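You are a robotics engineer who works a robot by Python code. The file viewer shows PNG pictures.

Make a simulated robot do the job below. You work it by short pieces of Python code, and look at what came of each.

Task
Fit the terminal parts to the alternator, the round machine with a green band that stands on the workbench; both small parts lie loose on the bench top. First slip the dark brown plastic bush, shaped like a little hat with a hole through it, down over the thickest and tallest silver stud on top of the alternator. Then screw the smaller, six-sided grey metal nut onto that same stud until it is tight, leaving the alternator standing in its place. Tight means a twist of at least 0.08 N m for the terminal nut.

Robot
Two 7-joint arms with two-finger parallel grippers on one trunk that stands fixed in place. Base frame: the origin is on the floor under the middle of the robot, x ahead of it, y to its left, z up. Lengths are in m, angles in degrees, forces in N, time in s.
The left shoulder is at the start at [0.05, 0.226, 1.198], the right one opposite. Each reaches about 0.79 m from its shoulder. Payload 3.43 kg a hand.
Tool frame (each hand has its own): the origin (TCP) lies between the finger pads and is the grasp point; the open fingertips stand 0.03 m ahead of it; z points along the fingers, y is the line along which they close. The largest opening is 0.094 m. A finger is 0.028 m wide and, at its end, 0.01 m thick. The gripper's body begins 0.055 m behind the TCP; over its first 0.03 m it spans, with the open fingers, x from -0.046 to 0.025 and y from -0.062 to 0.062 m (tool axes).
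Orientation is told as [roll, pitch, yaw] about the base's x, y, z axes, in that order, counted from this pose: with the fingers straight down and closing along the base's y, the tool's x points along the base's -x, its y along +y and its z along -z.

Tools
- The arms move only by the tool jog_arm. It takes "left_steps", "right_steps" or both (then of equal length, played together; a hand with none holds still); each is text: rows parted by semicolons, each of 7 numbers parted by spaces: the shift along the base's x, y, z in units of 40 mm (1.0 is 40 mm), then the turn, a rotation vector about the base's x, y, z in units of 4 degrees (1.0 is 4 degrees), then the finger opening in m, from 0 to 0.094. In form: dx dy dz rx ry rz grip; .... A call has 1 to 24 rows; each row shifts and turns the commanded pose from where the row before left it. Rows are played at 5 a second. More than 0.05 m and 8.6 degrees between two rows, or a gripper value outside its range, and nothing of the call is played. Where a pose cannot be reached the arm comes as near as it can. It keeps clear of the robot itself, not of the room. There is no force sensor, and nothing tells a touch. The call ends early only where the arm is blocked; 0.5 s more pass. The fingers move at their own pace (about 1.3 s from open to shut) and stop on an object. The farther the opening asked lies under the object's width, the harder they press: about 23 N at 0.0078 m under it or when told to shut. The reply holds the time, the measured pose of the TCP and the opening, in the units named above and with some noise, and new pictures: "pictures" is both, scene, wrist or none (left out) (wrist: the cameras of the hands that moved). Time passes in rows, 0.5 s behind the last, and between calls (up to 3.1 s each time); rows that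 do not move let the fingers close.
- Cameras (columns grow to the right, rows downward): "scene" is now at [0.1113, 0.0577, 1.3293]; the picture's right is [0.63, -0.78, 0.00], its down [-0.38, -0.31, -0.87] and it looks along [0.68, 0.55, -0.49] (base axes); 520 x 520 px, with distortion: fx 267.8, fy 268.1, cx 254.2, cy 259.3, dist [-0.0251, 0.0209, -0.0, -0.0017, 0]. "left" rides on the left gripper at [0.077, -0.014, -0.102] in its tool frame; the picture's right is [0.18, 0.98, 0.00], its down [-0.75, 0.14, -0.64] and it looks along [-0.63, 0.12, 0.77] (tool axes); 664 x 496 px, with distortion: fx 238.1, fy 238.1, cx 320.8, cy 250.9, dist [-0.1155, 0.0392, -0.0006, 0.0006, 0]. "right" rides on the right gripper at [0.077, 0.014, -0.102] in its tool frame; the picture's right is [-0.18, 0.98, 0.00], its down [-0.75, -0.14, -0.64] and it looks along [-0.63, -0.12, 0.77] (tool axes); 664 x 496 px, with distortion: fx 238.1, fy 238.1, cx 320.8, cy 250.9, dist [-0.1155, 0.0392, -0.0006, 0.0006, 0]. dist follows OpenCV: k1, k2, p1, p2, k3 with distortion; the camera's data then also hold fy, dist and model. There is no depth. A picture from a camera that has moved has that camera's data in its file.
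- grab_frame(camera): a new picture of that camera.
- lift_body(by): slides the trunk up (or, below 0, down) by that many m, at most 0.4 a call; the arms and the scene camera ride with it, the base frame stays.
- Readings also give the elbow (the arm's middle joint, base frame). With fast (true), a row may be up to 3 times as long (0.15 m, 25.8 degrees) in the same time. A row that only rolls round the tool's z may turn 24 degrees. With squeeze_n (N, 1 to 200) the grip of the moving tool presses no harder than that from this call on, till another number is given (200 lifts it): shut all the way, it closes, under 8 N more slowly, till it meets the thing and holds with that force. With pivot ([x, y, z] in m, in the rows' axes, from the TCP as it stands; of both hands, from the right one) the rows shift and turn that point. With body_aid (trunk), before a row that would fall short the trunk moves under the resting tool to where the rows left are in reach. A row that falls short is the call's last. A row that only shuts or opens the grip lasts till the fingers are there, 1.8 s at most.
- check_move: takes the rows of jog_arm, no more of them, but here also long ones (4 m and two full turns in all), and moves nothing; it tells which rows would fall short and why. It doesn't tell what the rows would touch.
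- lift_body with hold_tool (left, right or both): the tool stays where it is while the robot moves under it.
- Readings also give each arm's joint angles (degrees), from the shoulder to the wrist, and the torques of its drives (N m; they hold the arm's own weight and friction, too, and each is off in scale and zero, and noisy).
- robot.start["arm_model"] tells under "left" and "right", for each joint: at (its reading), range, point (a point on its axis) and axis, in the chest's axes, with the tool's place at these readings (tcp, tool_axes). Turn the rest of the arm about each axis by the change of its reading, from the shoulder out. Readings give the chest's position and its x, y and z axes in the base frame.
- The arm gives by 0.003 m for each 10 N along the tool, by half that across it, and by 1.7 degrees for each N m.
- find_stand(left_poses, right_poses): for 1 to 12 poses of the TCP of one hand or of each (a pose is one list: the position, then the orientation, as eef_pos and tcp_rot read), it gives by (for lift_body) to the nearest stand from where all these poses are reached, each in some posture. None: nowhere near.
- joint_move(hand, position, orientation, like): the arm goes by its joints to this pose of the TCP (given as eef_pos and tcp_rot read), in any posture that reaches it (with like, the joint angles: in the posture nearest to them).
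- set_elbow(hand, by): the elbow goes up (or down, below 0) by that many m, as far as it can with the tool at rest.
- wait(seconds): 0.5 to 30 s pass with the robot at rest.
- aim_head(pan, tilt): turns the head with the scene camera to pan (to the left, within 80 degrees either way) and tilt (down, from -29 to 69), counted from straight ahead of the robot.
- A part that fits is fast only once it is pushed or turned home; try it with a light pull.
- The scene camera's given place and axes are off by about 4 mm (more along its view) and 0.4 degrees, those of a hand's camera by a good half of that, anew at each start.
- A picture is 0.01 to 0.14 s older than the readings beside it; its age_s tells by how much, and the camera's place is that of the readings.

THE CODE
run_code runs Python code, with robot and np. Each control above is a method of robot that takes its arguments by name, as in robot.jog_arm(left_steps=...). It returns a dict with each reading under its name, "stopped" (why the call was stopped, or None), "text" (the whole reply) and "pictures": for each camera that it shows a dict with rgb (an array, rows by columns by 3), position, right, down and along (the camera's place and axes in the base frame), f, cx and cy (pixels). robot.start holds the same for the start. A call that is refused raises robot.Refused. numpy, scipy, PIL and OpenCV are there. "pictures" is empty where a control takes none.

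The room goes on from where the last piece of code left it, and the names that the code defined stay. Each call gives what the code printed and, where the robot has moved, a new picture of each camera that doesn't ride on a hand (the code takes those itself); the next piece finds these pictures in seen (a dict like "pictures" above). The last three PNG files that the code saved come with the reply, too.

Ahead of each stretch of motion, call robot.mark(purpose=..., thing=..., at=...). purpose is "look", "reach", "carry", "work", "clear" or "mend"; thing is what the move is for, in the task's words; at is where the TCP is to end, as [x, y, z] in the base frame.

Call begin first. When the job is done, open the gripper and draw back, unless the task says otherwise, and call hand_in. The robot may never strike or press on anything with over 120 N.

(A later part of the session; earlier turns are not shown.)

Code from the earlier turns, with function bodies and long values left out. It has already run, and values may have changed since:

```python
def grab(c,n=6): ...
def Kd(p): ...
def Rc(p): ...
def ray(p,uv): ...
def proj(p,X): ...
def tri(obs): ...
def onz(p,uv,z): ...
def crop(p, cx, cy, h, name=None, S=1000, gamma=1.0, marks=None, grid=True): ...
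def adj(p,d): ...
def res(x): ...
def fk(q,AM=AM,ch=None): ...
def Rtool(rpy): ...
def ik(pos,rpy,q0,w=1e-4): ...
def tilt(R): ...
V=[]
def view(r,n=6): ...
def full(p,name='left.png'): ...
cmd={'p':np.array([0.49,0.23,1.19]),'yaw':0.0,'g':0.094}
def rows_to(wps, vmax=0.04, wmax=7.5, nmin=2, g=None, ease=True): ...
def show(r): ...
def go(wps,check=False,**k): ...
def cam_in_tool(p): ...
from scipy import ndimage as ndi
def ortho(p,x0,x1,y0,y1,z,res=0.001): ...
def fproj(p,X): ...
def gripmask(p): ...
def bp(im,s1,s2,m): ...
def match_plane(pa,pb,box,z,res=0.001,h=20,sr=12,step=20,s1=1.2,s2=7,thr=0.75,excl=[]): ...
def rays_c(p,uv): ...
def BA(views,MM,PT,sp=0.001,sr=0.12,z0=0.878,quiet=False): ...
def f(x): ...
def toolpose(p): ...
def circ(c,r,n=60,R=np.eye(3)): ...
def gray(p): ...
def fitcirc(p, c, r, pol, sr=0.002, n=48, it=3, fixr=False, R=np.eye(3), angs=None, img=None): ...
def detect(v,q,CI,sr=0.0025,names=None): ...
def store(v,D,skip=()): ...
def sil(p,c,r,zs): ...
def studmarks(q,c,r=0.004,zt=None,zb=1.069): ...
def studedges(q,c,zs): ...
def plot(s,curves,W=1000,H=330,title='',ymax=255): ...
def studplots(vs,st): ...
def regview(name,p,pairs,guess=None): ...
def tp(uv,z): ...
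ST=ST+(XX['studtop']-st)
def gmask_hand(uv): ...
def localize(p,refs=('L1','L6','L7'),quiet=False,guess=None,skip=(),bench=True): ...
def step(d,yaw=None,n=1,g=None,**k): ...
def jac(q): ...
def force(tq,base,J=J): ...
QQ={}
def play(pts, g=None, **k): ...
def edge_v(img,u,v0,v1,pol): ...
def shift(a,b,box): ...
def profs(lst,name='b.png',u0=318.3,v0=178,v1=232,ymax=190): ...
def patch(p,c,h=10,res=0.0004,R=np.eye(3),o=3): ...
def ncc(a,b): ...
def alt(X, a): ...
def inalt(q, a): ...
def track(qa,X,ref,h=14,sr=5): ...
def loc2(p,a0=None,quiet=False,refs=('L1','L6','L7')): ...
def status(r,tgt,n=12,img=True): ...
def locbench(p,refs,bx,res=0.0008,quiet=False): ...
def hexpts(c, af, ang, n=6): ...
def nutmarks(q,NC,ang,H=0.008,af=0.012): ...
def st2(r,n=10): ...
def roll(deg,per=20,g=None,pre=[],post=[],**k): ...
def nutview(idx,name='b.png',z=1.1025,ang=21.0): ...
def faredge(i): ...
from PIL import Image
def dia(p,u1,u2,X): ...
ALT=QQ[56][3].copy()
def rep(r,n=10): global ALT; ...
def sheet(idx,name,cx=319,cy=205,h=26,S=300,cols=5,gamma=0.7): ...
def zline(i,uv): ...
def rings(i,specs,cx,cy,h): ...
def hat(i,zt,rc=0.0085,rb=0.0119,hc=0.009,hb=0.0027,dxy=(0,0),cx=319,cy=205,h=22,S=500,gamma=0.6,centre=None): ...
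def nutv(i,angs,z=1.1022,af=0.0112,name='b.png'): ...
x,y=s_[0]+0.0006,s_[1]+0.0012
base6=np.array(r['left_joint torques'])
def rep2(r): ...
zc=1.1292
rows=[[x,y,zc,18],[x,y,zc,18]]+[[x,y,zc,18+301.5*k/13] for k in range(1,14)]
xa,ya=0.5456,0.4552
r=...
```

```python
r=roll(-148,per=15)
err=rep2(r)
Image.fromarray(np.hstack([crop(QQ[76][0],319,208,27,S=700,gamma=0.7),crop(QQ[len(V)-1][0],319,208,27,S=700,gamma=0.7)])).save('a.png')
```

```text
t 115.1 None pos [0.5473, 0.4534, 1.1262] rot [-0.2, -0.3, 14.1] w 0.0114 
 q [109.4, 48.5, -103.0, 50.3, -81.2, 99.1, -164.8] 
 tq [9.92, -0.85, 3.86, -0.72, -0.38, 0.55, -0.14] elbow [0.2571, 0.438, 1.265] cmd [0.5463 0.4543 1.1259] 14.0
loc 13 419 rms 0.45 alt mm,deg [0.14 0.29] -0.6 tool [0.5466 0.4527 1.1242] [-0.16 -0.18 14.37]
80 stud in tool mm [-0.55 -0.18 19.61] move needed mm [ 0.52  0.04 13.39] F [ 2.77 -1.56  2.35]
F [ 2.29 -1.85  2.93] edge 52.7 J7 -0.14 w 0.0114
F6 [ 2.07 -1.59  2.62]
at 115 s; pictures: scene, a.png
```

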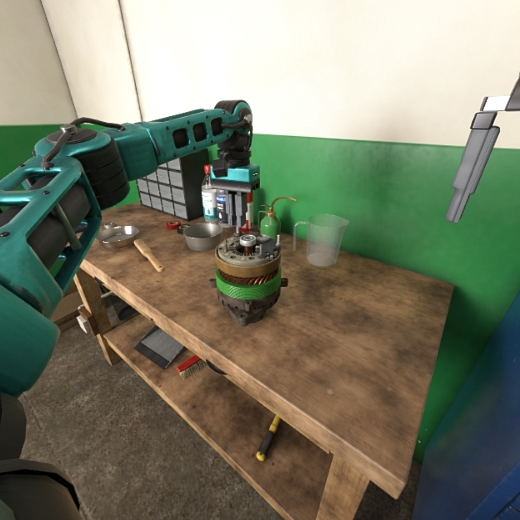

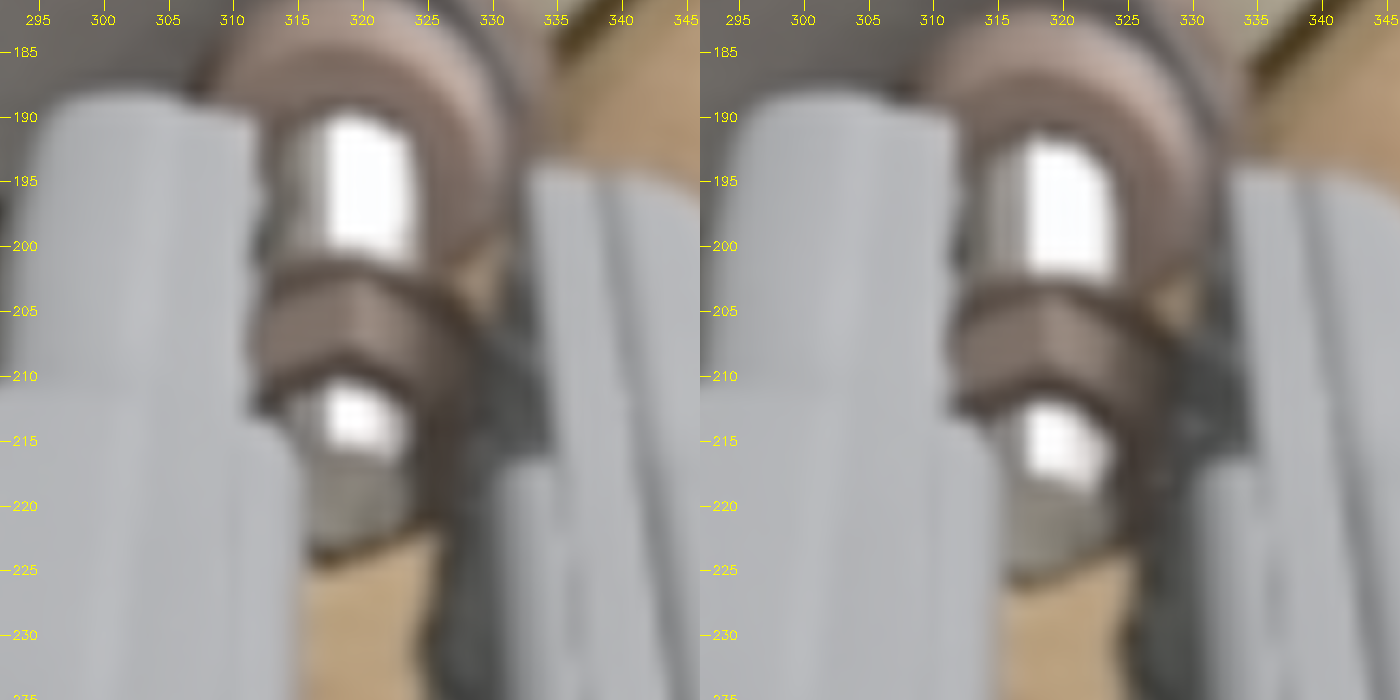

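```python
LOG=[]
def quiet(fn,*a,**k):
    import io,contextlib
    with contextlib.redirect_stdout(io.StringIO()): return fn(*a,**k)
def look(r,n=8):
    global ALT
    p=view(r,n);i=len(V)-1;q,Rt,t,a=QQ[i]=loc2(p,quiet=True);ALT=a.copy()
    s=alt(ST,a)[0];F=force(r['left_joint torques'],base6,jac(r['left_joint angles']))[0]
    e=s-t;print(i,'t',r['t'],'yaw %.0f'%cmd['yaw'],'cmd',cmd['p'].round(4),'read z',r['left_eef_pos'][2],'vis z %.4f'%t[2],'err',(e[:2]*1000).round(2),'alt',(a[:2]*1000).round(1),round(np.degrees(a[2]),1),'F',F,'J7',r['left_joint torques'][6],'w',r['left_width'],r['stopped'])
    LOG.append((i,r));return e,t
def back(zg,y0=318.5,xy=(0.5457,0.4550)):
    x0,y0_=cmd['p'][:2];yw=cmd['yaw']+3
    rows=[[x0,y0_,zg,yw],[x0,y0_,zg,yw]]
    rows+=[[x0,y0_,zg,yw+(y0-8-yw)*k/13] for k in range(1,14)]+[[xy[0],xy[1],zg,y0]]
    return quiet(play,rows,g=[0]+[0.021]*15)
def stroke(zg,push,xy,adv=0.001,y1=14):
    y0=cmd['yaw'];xm,ym=0.5463,0.4543
    rows=[[xy[0],xy[1],zg,y0],[xy[0],xy[1],zg,y0]];z=zg-push/2000.
    yw=y0-6;rows.append([xy[0],xy[1],z,yw])
    per=(yw-y1-16)/14
    for k in range(14):
        if k in (4,9):
            f_=0.6 if k==4 else 1.0
            yw-=8;z-=adv/2;rows.append([xy[0]+(xm-xy[0])*f_,xy[1]+(ym-xy[1])*f_,z,yw])
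        yw-=per;rows.append([*rows[-1][:3],yw])
    return quiet(play,rows,g=[0.018]+[0]*(len(rows)-1))
def pair(i,j,name='a.png'):
    Image.fromarray(np.hstack([crop(QQ[k][0],319,212,30,S=700,gamma=0.7) for k in (i,j)])).save(name)
robot.mark(purpose='work',thing='nut',at=[0.5463,0.4543,1.126])
r=back(1.1275);e,t=look(r)
xy=cmd['p'][:2]+np.clip(e[:2],-0.001,0.001)*0.8
r=stroke(1.1275,9,xy);e,t=look(r)
pair(80,len(V)-1);pair(78,len(V)-2,'b.png')
```

```text
81 t 118.9 yaw 318 cmd [0.5457 0.455  1.1275] read z 1.1266 vis z 1.1233 err [ 1.34 -0.09] alt [0.6 0.7] -0.2 F [ 0.11 -0.35 -0.85] J7 -0.03 w 0.0205 None
82 t 123.5 yaw 14 cmd [0.5463 0.4543 1.122 ] read z 1.1265 vis z 1.1225 err [1.46 0.18] alt [0.1 0.3] -1.3 F [ 2.18 -0.14  6.45] J7 -0.14 w 0.0117 None
at 124 s; pictures: scene, a.png, b.png
```

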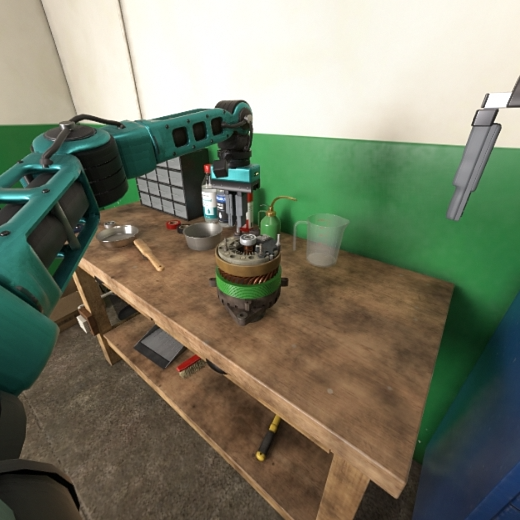

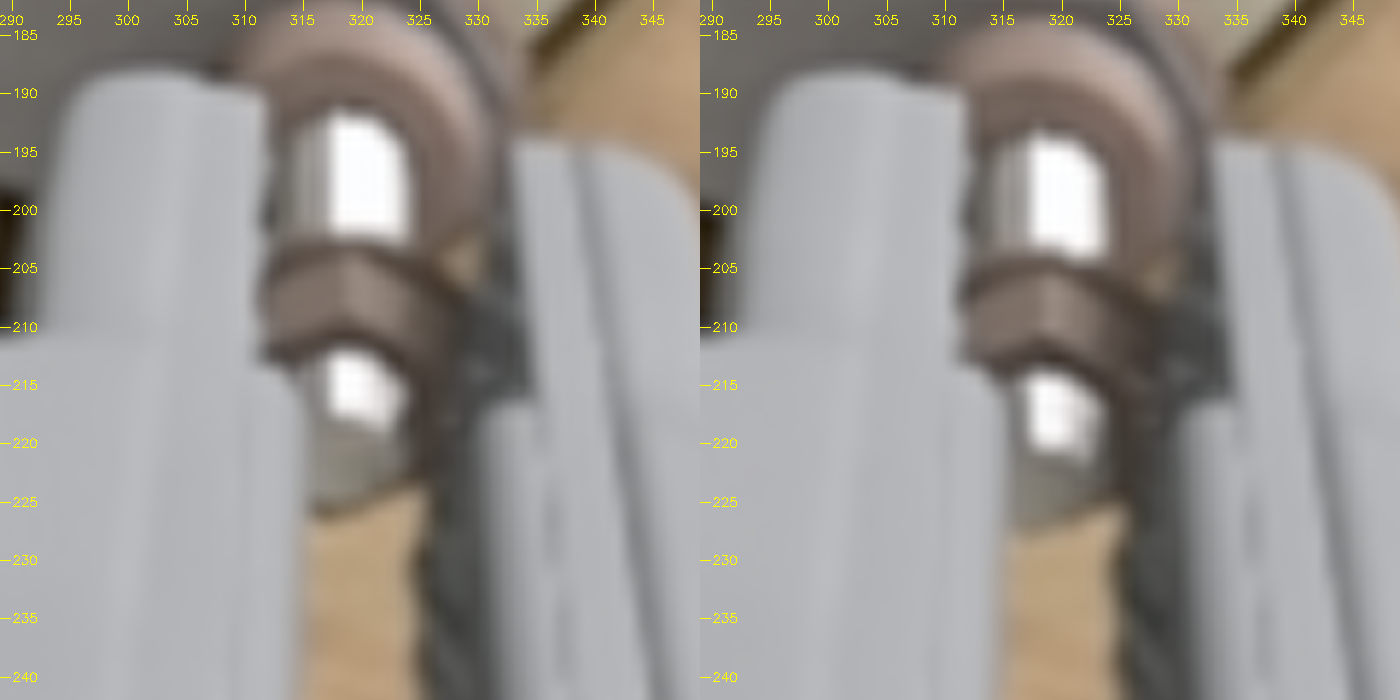

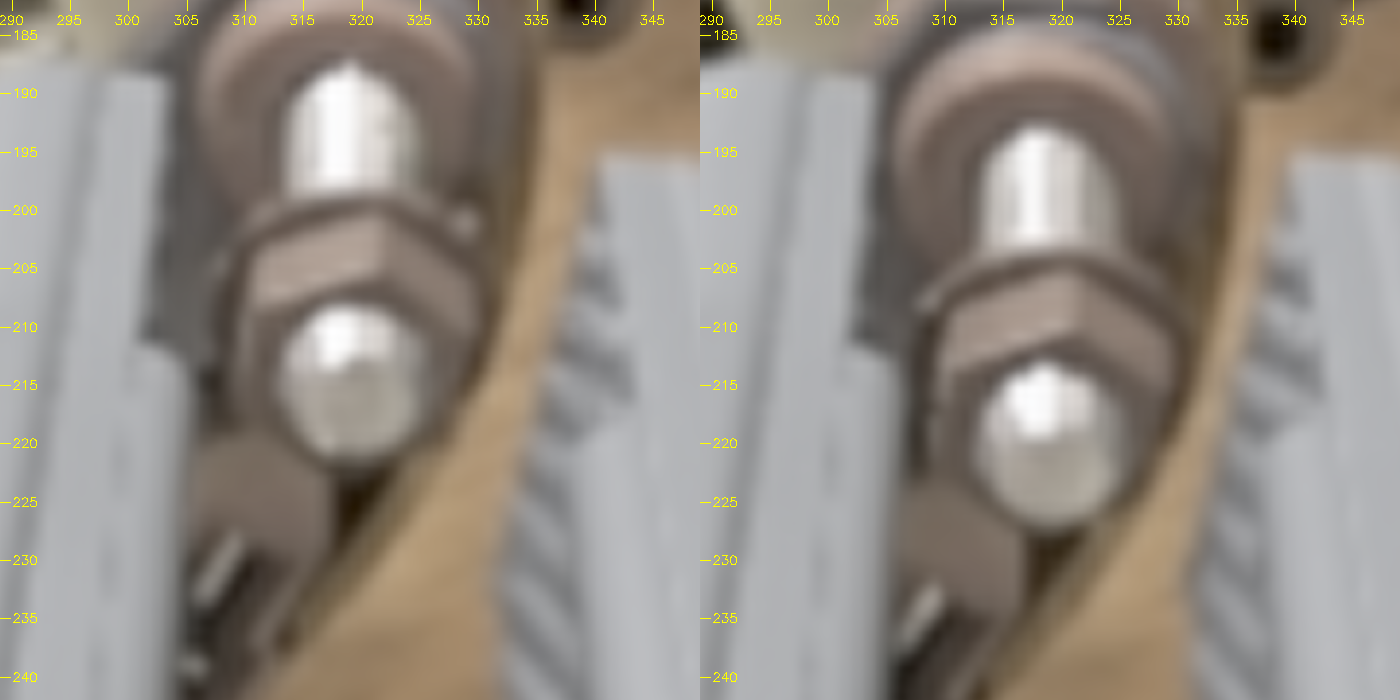

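```python
def nutz(i,rf=0.0076,dbg=False):
    q,Rt,t,a=QQ[i];s=alt(ST,a)[0];g=gray(V[i])
    d=(q['position']-s)[:2];d/=np.linalg.norm(d)
    # near top edge of the nut against the stud's bright stripe, and flange edge against it
    u0=fproj(q,np.array([[s[0],s[1],t[2]-0.028]]))[0,0]+1.0
    vv=np.arange(186,236,0.1);I=np.mean([ndi.map_coordinates(g,[vv,np.full(len(vv),u0+k)],order=3) for k in (-1,0,1)],0)
    G=np.gradient(ndi.gaussian_filter1d(I,3))
    def edge(lo,hi,sg):
        m=(vv>lo)&(vv<hi);w=np.clip(sg*G[m]-0.6*(sg*G[m]).max(),0,None);return (w*vv[m]).sum()/w.sum()
    def zc(v,rr):
        ry=ray(q,(u0,v));o=q['position'];k=((s[:2]+d*rr-o[:2])@d)/(ry[:2]@d);return o[2]+k*ry[2]
    vf=edge(196,208,-1);vt=edge(vf+6,vf+13,1)
    return round(zc(vf,rf),5),round(zc(vt,0.0039),5),round(vf,1),round(vt,1)
for i in (39,42,71,76,77,78,80,81,82): print(i,nutz(i))
```

```text
39 (np.float64(1.09543), np.float64(1.10187), np.float64(199.8), np.float64(210.1))
42 (np.float64(1.09561), np.float64(1.102), np.float64(203.1), np.float64(213.5))
71 (np.float64(1.09586), np.float64(1.10247), np.float64(199.9), np.float64(210.4))
76 (np.float64(1.09492), np.float64(1.10176), np.float64(200.2), np.float64(211.0))
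77 (np.float64(1.09499), np.float64(1.10195), np.float64(200.3), np.float64(211.0))
78 (np.float64(1.095), np.float64(1.10115), np.float64(198.4), np.float64(208.6))
80 (np.float64(1.09433), np.float64(1.10069), np.float64(201.9), np.float64(212.4))
81 (np.float64(1.09393), np.float64(1.10051), np.float64(203.2), np.float64(213.8))
82 (np.float64(1.09291), np.float64(1.1), np.float64(203.2), np.float64(214.2))
at 124 s; pictures: none, as the robot has not moved
```

```python
def zn(i):
    a_,b_,_,_=nutz(i);return (a_+b_-0.0068)/2     # flange level of the nut
def back(zg,y0=318.5,xy=None):
    x0,y0_=cmd['p'][:2];yw=cmd['yaw']+5
    rows=[[x0,y0_,zg,yw],[x0,y0_,zg,yw],[x0,y0_,zg,yw]]
    rows+=[[x0,y0_,zg,yw+(y0-8-yw)*k/13] for k in range(1,14)]+[[xy[0],xy[1],zg,y0]]
    return quiet(play,rows,g=[0,0]+[0.021]*15)
def cycle(push=4,xy0=(0.5464,0.4550)):
    z0=zn(len(V)-1);zg=z0+0.0341
    robot.mark(purpose='work',thing='nut',at=[0.5463,0.4543,round(zg-0.001,4)])
    r=back(zg,xy=xy0);e,t=look(r)
    xy=cmd['p'][:2]+np.clip(e[:2],-0.0015,0.0015)*0.8
    r=stroke(zg,push,xy);e,t=look(r)
    z1=zn(len(V)-1);print('   nut %.5f -> %.5f (open view %.5f) adv %.2f'%(z0,z1,zn(len(V)-2),(z0-z1)*1000),'hand above',round(t[2]-z1,4))
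    return r,z0-z1
print(zn(80),zn(82))
for k in range(2):
    r,adv=cycle()
    if r['left_width']>0.0121 or adv<0.0005 or r['stopped']: break
pair(len(V)-3,len(V)-1);pair(len(V)-4,len(V)-2,'b.png')
```

```text
1.09411 1.093055
83 t 127.5 yaw 318 cmd [0.5464 0.455  1.1272] read z 1.1264 vis z 1.1234 err [ 1.26 -0.49] alt [0.5 0.6] -0.4 F [-0.43 -0.31 -0.05] J7 -0.03 w 0.0215 None
84 t 132.1 yaw 14 cmd [0.5463 0.4543 1.1242] read z 1.1256 vis z 1.1228 err [ 1.13 -0.08] alt [0.1 0.4] -1.6 F [ 1.86 -0.49  3.29] J7 -0.15 w 0.0114 None
   nut 1.09306 -> 1.09212 (open view 1.09280) adv 0.94 hand above 0.0307
85 t 136.1 yaw 318 cmd [0.5464 0.455  1.1262] read z 1.1248 vis z 1.1221 err [1.07 0.17] alt [0.6 0.7] -0.1 F [ 0.17 -0.28 -0.76] J7 -0.03 w 0.0214 None
86 t 140.9 yaw 14 cmd [0.5463 0.4543 1.1232] read z 1.1232 vis z 1.1208 err [2.17 0.37] alt [0.1 0.4] -1.3 F [ 1.75 -2.63  1.87] J7 -0.11 w 0.0128 None
   nut 1.09212 -> 1.09174 (open view 1.09178) adv 0.38 hand above 0.0291
at 141 s; pictures: scene, a.png, b.png
```

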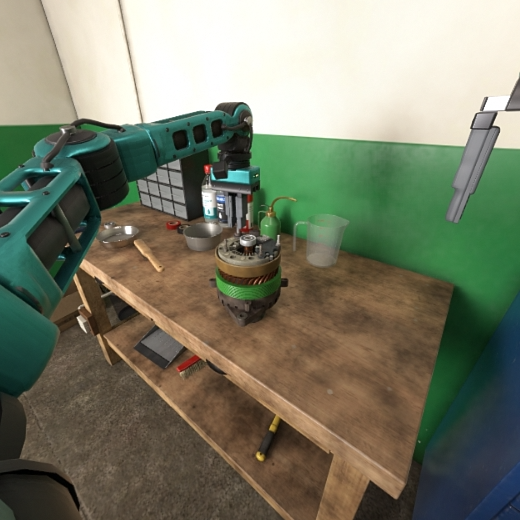

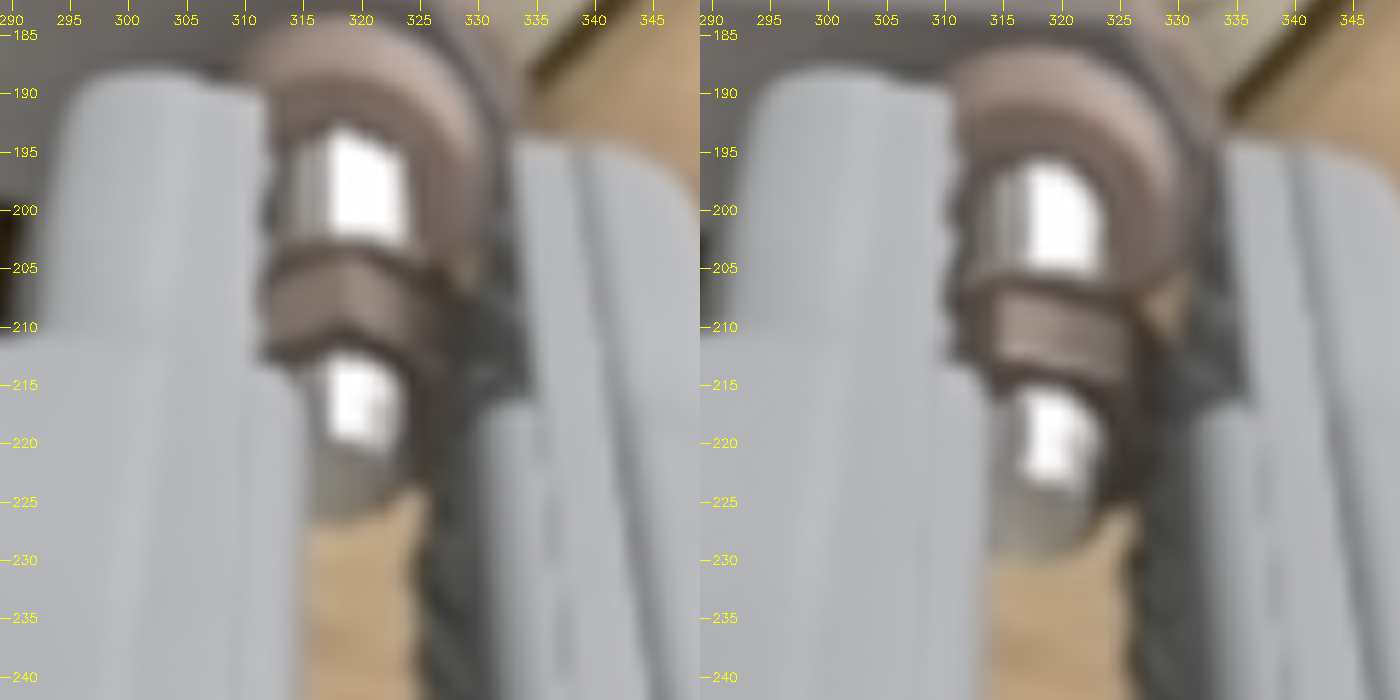

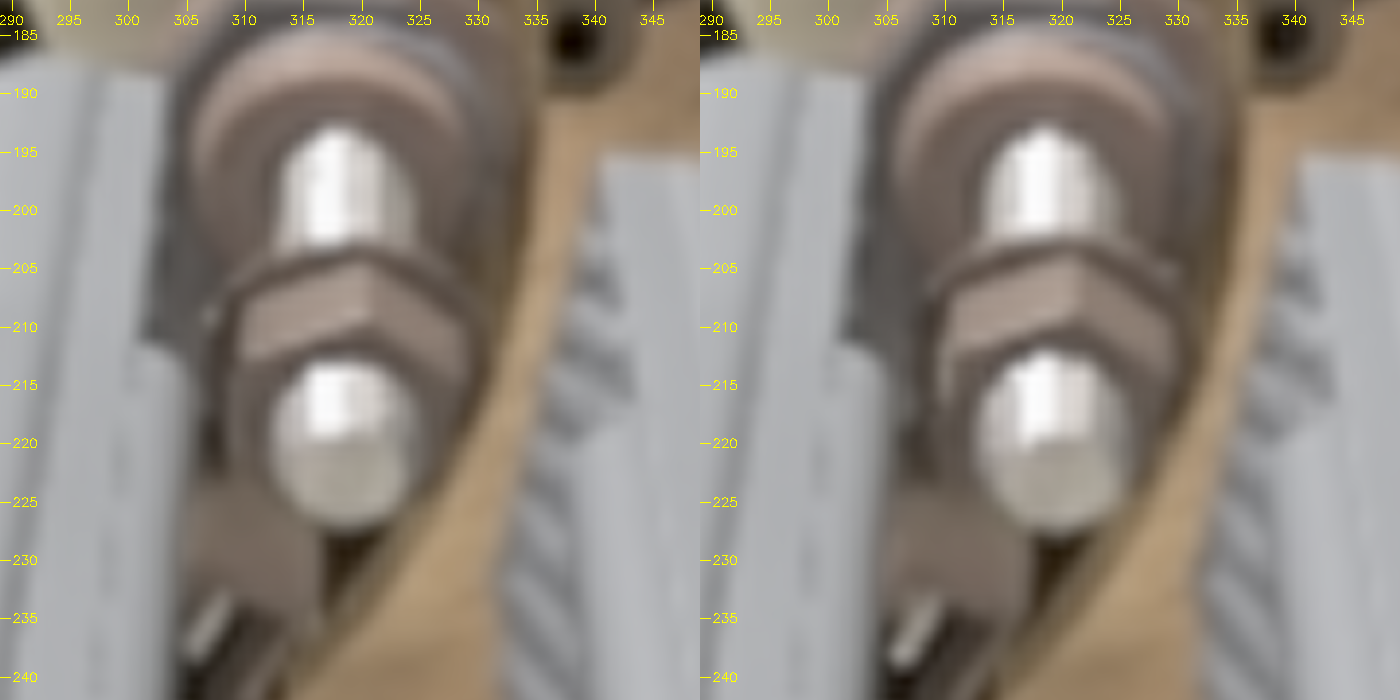

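```python
zg=1.0917+0.0341
robot.mark(purpose='work',thing='nut',at=[0.5475,0.4537,zg])
x0,y0=cmd['p'][:2];xb,yb=0.5478,0.4536
r=quiet(play,[[x0,y0,zg-0.001,17],[x0,y0,zg-0.001,17],[x0,y0,zg-0.001,38],[x0,y0,zg-0.001,59],[x0,y0,zg-0.001,80],[x0,y0,zg-0.001,100],[xb,yb,zg,107]],g=[0]+[0.021]*6)
e,t=look(r,12);print(zn(len(V)-1))
nutv(len(V)-1,[9,17,25],z=1.0985)
pair(len(V)-2,len(V)-1)
```

```text
87 t 142.9 yaw 107 cmd [0.5478 0.4536 1.1258] read z 1.1252 vis z 1.1227 err [-0.42  0.72] alt [-0.  -0.1] -0.1 F [-0.88  0.04  0.27] J7 -0.03 w 0.0208 None
1.0925449999999999
at 143 s; pictures: scene, b.png, a.png
```

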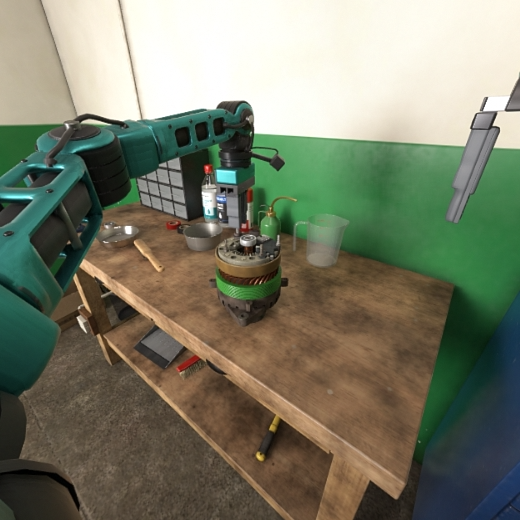

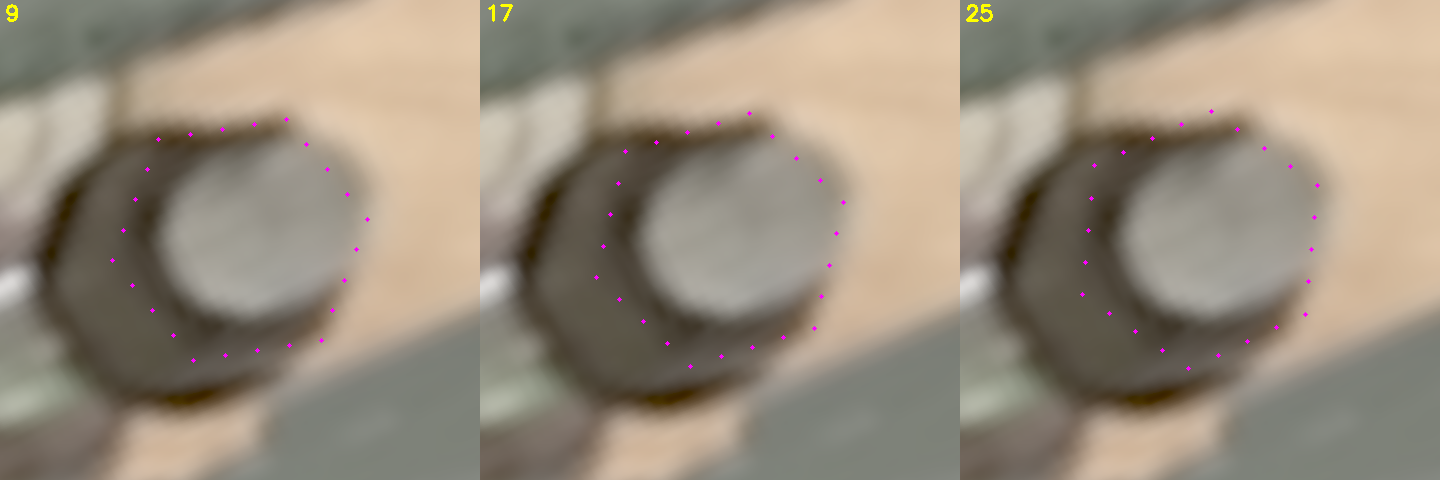

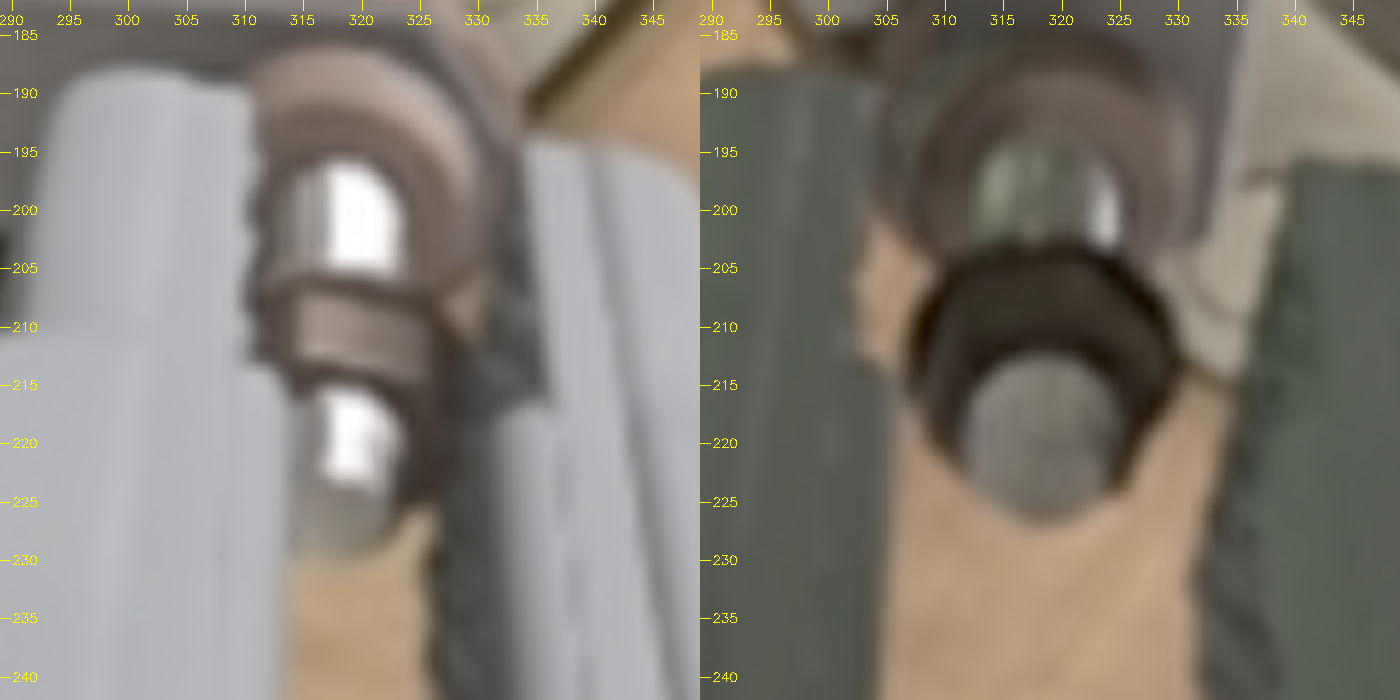

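```python
xb,yb=0.5474,0.4542
r=quiet(play,[[xb,yb,zg,100],[xb,yb,zg,100],[xb,yb,zg-0.003,100]],g=[0.018,0,0]);e,t=look(r,12)
r=quiet(play,[[xb,yb,zg-0.003,92],[xb,yb,zg-0.003,84]]);e,t=look(r,12)
Image.fromarray(np.hstack([crop(QQ[k][0],319,214,22,S=700,gamma=0.5) for k in (len(V)-2,len(V)-1)])).save('a.png')
```

```text
88 t 144.5 yaw 100 cmd [0.5474 0.4542 1.1228] read z 1.1249 vis z 1.1228 err [ 0.37 -0.43] alt [-0.3 -0.1] -0.0 F [-0.06  1.3   5.45] J7 0.05 w 0.0113 None
89 t 145.3 yaw 84 cmd [0.5474 0.4542 1.1228] read z 1.1253 vis z 1.1227 err [ 0.33 -1.1 ] alt [-0.9 -0.6] -1.9 F [4.1  1.51 4.25] J7 -0.15 w 0.0123 None
at 145 s; pictures: scene, a.png
```

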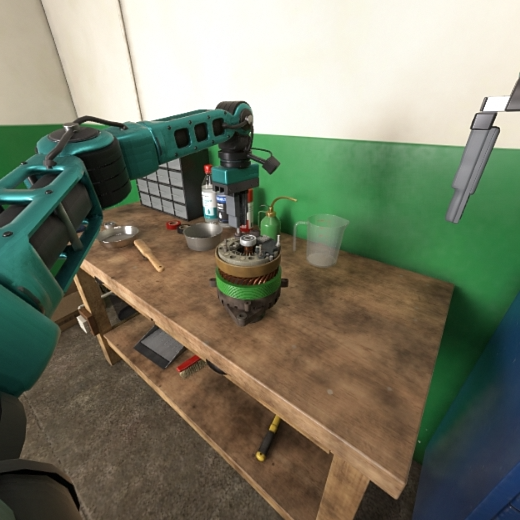

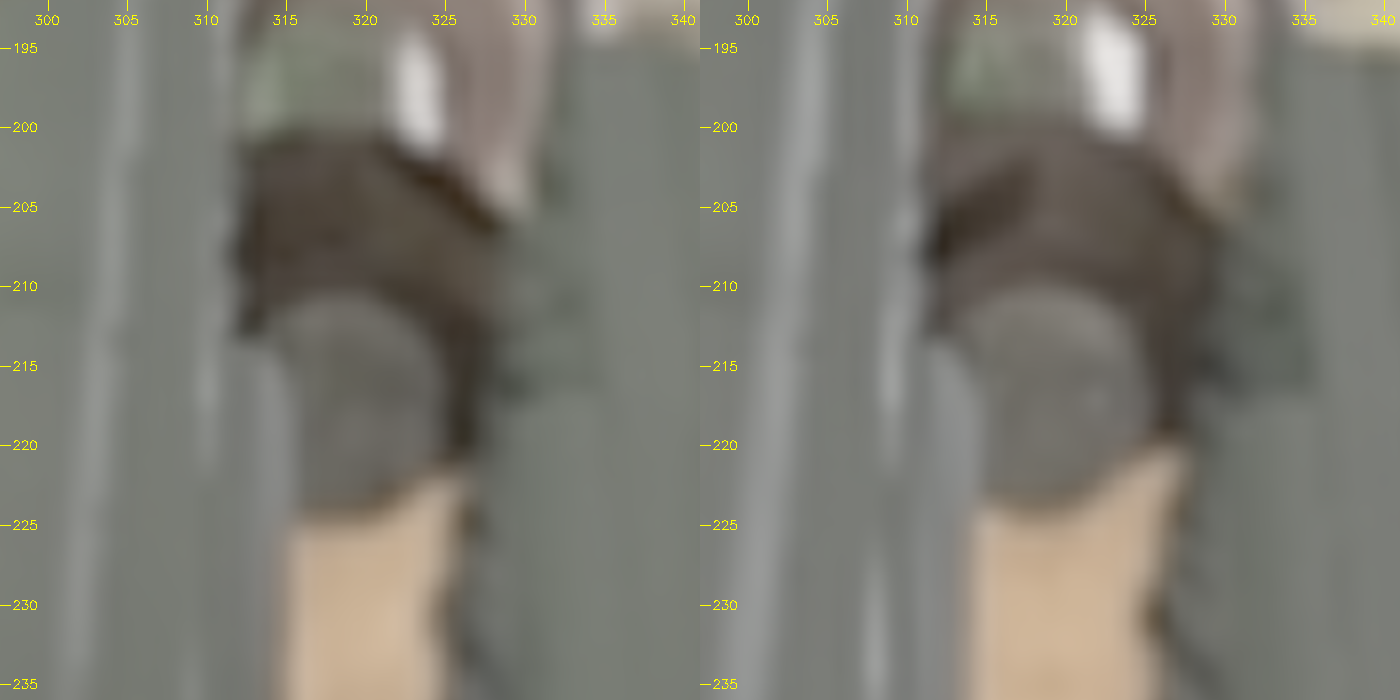

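```python
r=quiet(play,[[xb,yb,1.1195,90],[xb,yb,1.1168,97]]);e,t=look(r,12)
print(r['left_tcp_rot'],r['left_joint torques'])
Image.fromarray(np.hstack([crop(QQ[k][0],319,214,22,S=700,gamma=0.5) for k in (88,len(V)-1)])).save('a.png')
```

```text
90 t 146.0 yaw 97 cmd [0.5474 0.4542 1.1168] read z 1.1223 vis z 1.1210 err [ 0.56 -0.49] alt [-0.4 -0.5] -1.7 F [ 2.01  1.9  13.44] J7 0.04 w 0.0113 None
[-0.5, -0.1, 97.0] [5.04, -1.89, 1.47, -0.16, 0.56, 0.53, 0.04]
at 146 s; pictures: scene, a.png
```

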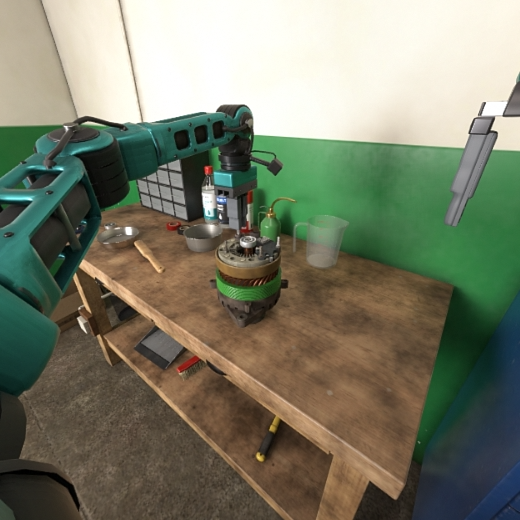

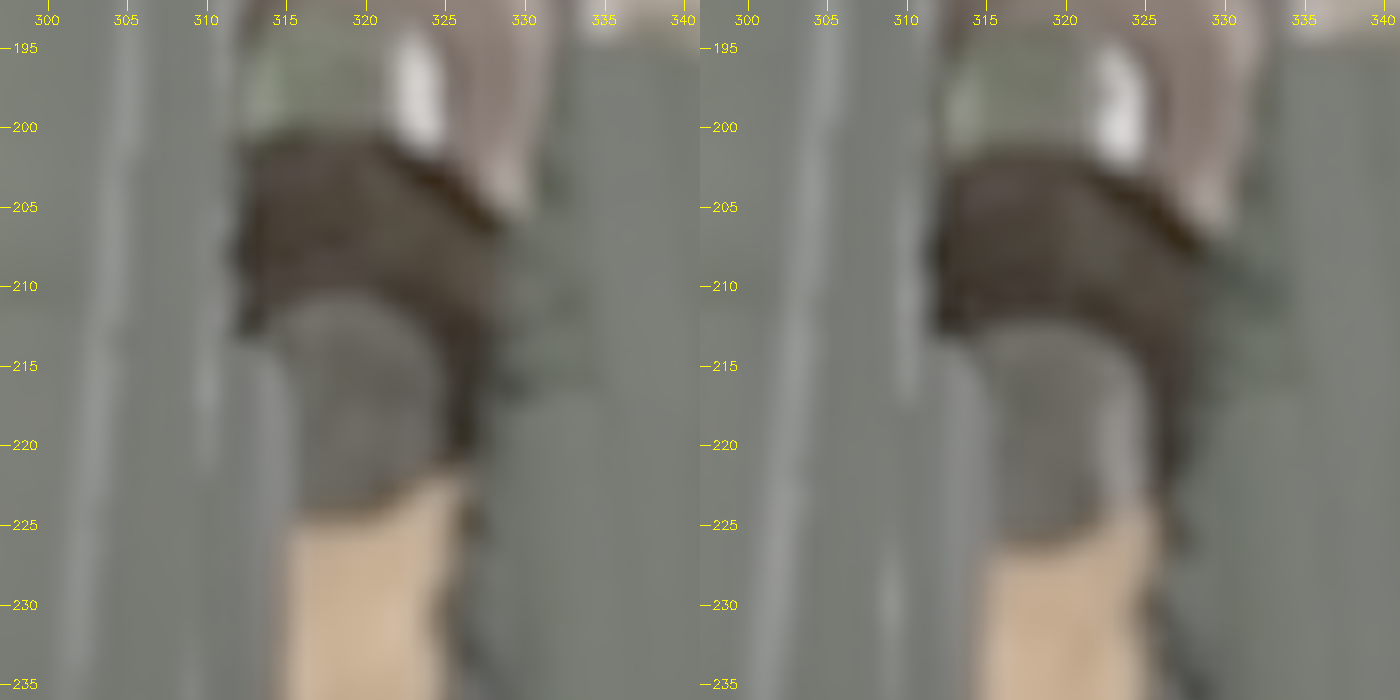

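```python
r=quiet(play,[[xb,yb,1.1168,93.5],[xb,yb,1.1168,90]]);e,t=look(r,12);print(r['left_tcp_rot'],r['left_joint torques'])
r=quiet(play,[[xb,yb,1.1168,87],[xb,yb,1.1168,84]]);e,t=look(r,12);print(r['left_tcp_rot'],r['left_joint torques'])
Image.fromarray(np.hstack([crop(QQ[k][0],319,214,22,S=500,gamma=0.5) for k in (90,len(V)-2,len(V)-1)])).save('a.png')
```

```text
91 t 146.7 yaw 90 cmd [0.5474 0.4542 1.1168] read z 1.1236 vis z 1.1201 err [ 0.65 -0.59] alt [-0.8 -0.5] -1.7 F [ 4.13  1.17 10.56] J7 -0.16 w 0.0119 None
[-0.9, -0.1, 90.0] [5.63, -1.63, 2.09, -0.01, 0.3, 1.04, -0.16]
92 t 147.3 yaw 84 cmd [0.5474 0.4542 1.1168] read z 1.1221 vis z 1.1195 err [ 0.52 -0.59] alt [-1.1 -0.6] -1.7 F [ 2.03 -0.12  9.27] J7 -0.15 w 0.0122 None
[-0.7, -0.1, 84.3] [6.45, -1.6, 2.48, -0.49, 0.0, 0.56, -0.15]
at 147 s; pictures: scene, a.png
```

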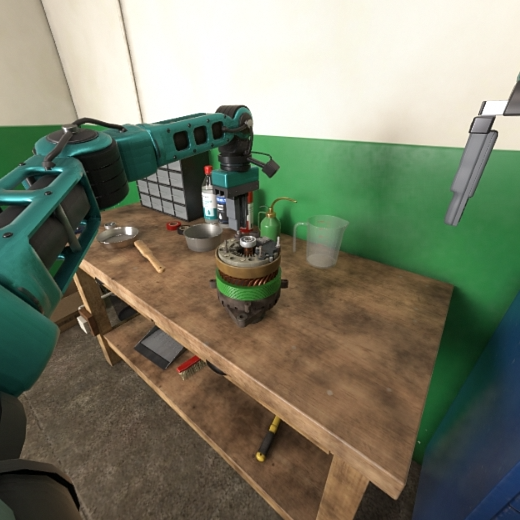

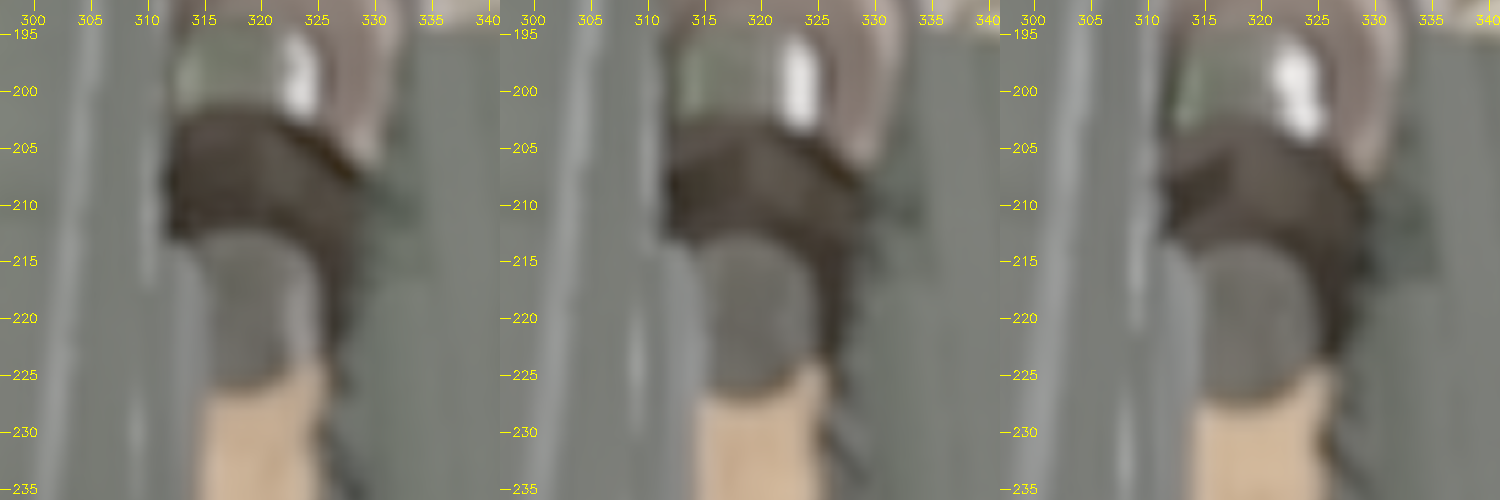

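```python
s_=alt(ST,ALT)[0];print(s_)
xc,yc=0.5478,0.4533
robot.mark(purpose='work',thing='nut',at=[xc,yc,1.1115])
r=quiet(play,[[xb,yb,1.1215,88],[xb,yb,1.1215,88],[xc,yc,1.116,94],[xc,yc,1.1115,97]],g=[0,0.02,0.02,0.02]);e,t=look(r,12)
nutv(len(V)-1,[1,7,13],z=1.0985)
Image.fromarray(crop(QQ[len(V)-1][0],319,222,36,S=900,gamma=0.6)).save('a.png')
```

```text
[0.5470732 0.4511831 1.104569 ]
93 t 148.7 yaw 97 cmd [0.5478 0.4533 1.1115] read z 1.1118 vis z 1.1086 err [-0.43 -0.2 ] alt [-0.7 -0.3] -0.2 F [-0.07 -0.11  0.42] J7 0.04 w 0.0201 None
at 149 s; pictures: scene, b.png, a.png
```

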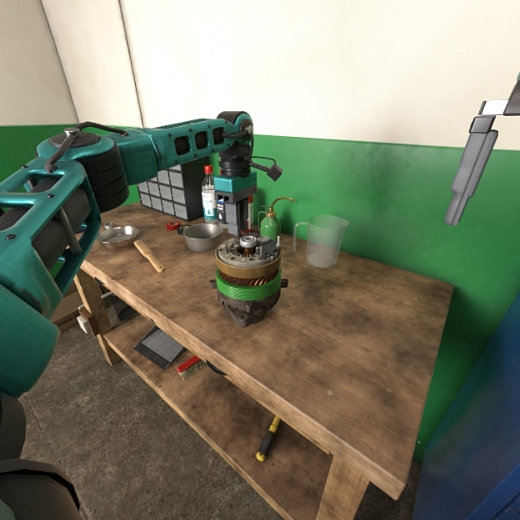

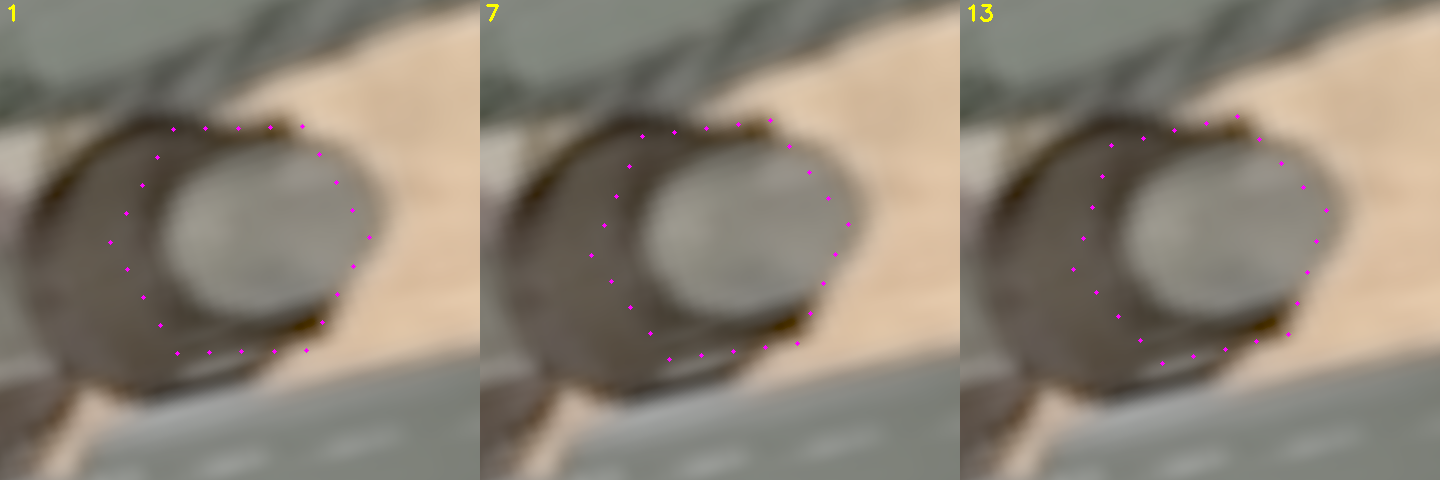

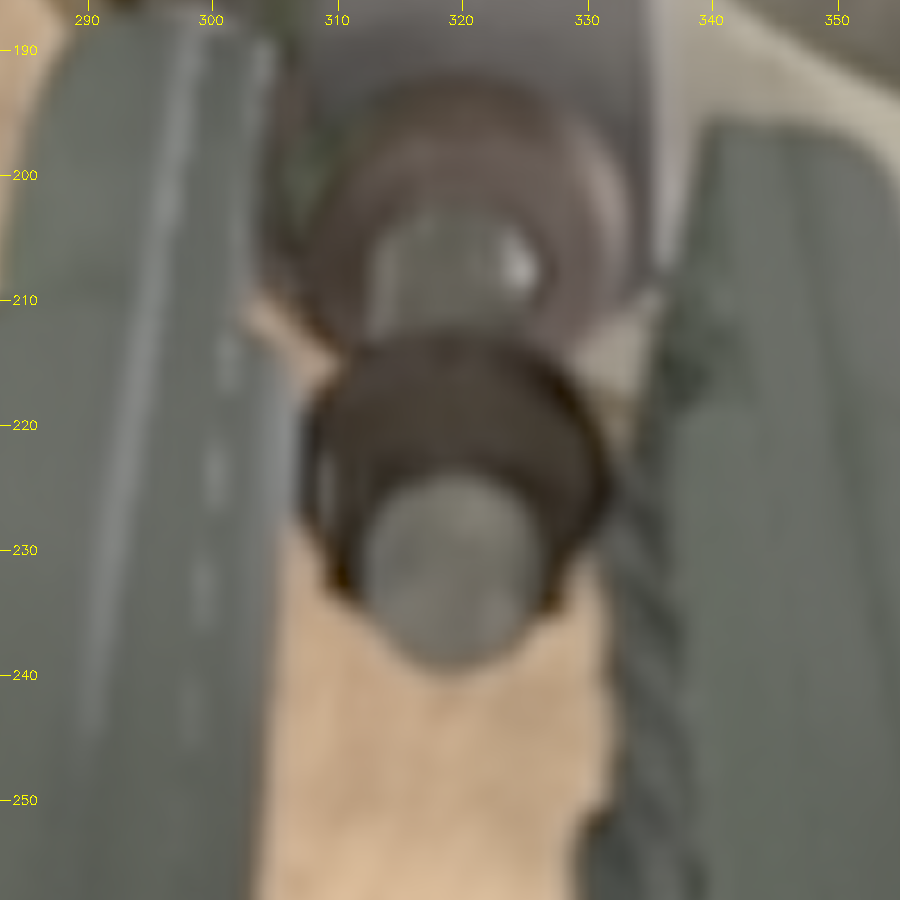

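```python
xc,yc=0.5475,0.4532
r=quiet(play,[[xc,yc,1.1115,99],[xc,yc,1.1115,99]],g=[0.017,0]);e,t=look(r,12);i0=len(V)-1
r=quiet(play,[[xc,yc,1.1115,90]]);e,t=look(r,12);print(r['left_tcp_rot'],r['left_joint torques'])
Image.fromarray(np.hstack([crop(QQ[k][0],319,226,24,S=700,gamma=0.5) for k in (i0,len(V)-1)])).save('a.png')
```

```text
94 t 149.4 yaw 99 cmd [0.5475 0.4532 1.1115] read z 1.111 vis z 1.1083 err [0.14 0.57] alt [-0.4 -0.3] -0.1 F [-0.12  0.06 -0.37] J7 -0.03 w 0.0112 None
95 t 150.0 yaw 90 cmd [0.5475 0.4532 1.1115] read z 1.1119 vis z 1.1085 err [0.28 0.06] alt [-0.8 -0.7] -2.1 F [ 4.43  0.76 -0.76] J7 -0.19 w 0.0118 None
[-0.3, 0.0, 90.3] [10.51, -1.15, 5.1, -0.37, 0.18, 1.07, -0.19]
at 150 s; pictures: scene, a.png
```

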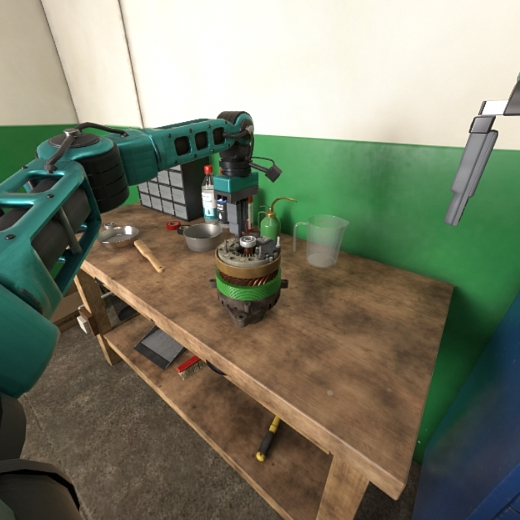

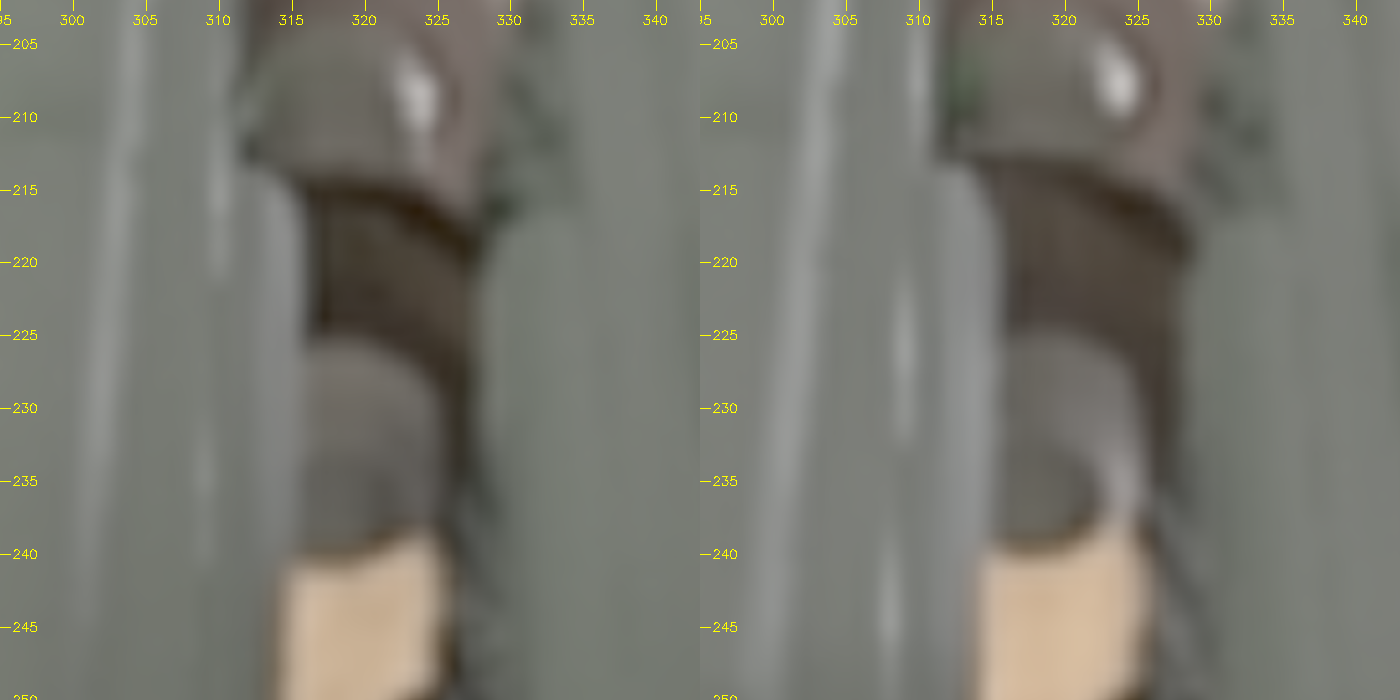

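```python
def P2(i,uv):
    return (inalt(QQ[i][0],QQ[i][3]),np.array(uv)/2.0)
print('bright stud',tri([P2(63,(866,67)),P2(42,(297,295))]))
print('brown 1',tri([P2(63,(986,245)),P2(42,(339,53))]))
print('brown 2',tri([P2(63,(832,461)),P2(42,(683,152))]))
full(QQ[93][0],'a.png')
s=grab('scene',12);crop(s,245,232,28,'b.png',S=1000,gamma=0.8);
```

```text
bright stud (array([0.561396  , 0.34833513, 1.09164598]), [array([ 0.26, -0.22]), array([0.23, 0.11])])
brown 1 (array([0.50209958, 0.348005  , 1.08949372]), [array([ 0.03, -0.01]), array([0.04, 0.03])])
brown 2 (array([0.47718593, 0.42344333, 1.09053527]), [array([ 0.13, -0.09]), array([0.16, 0.18])])
at 150 s; pictures: a.png, b.png
```

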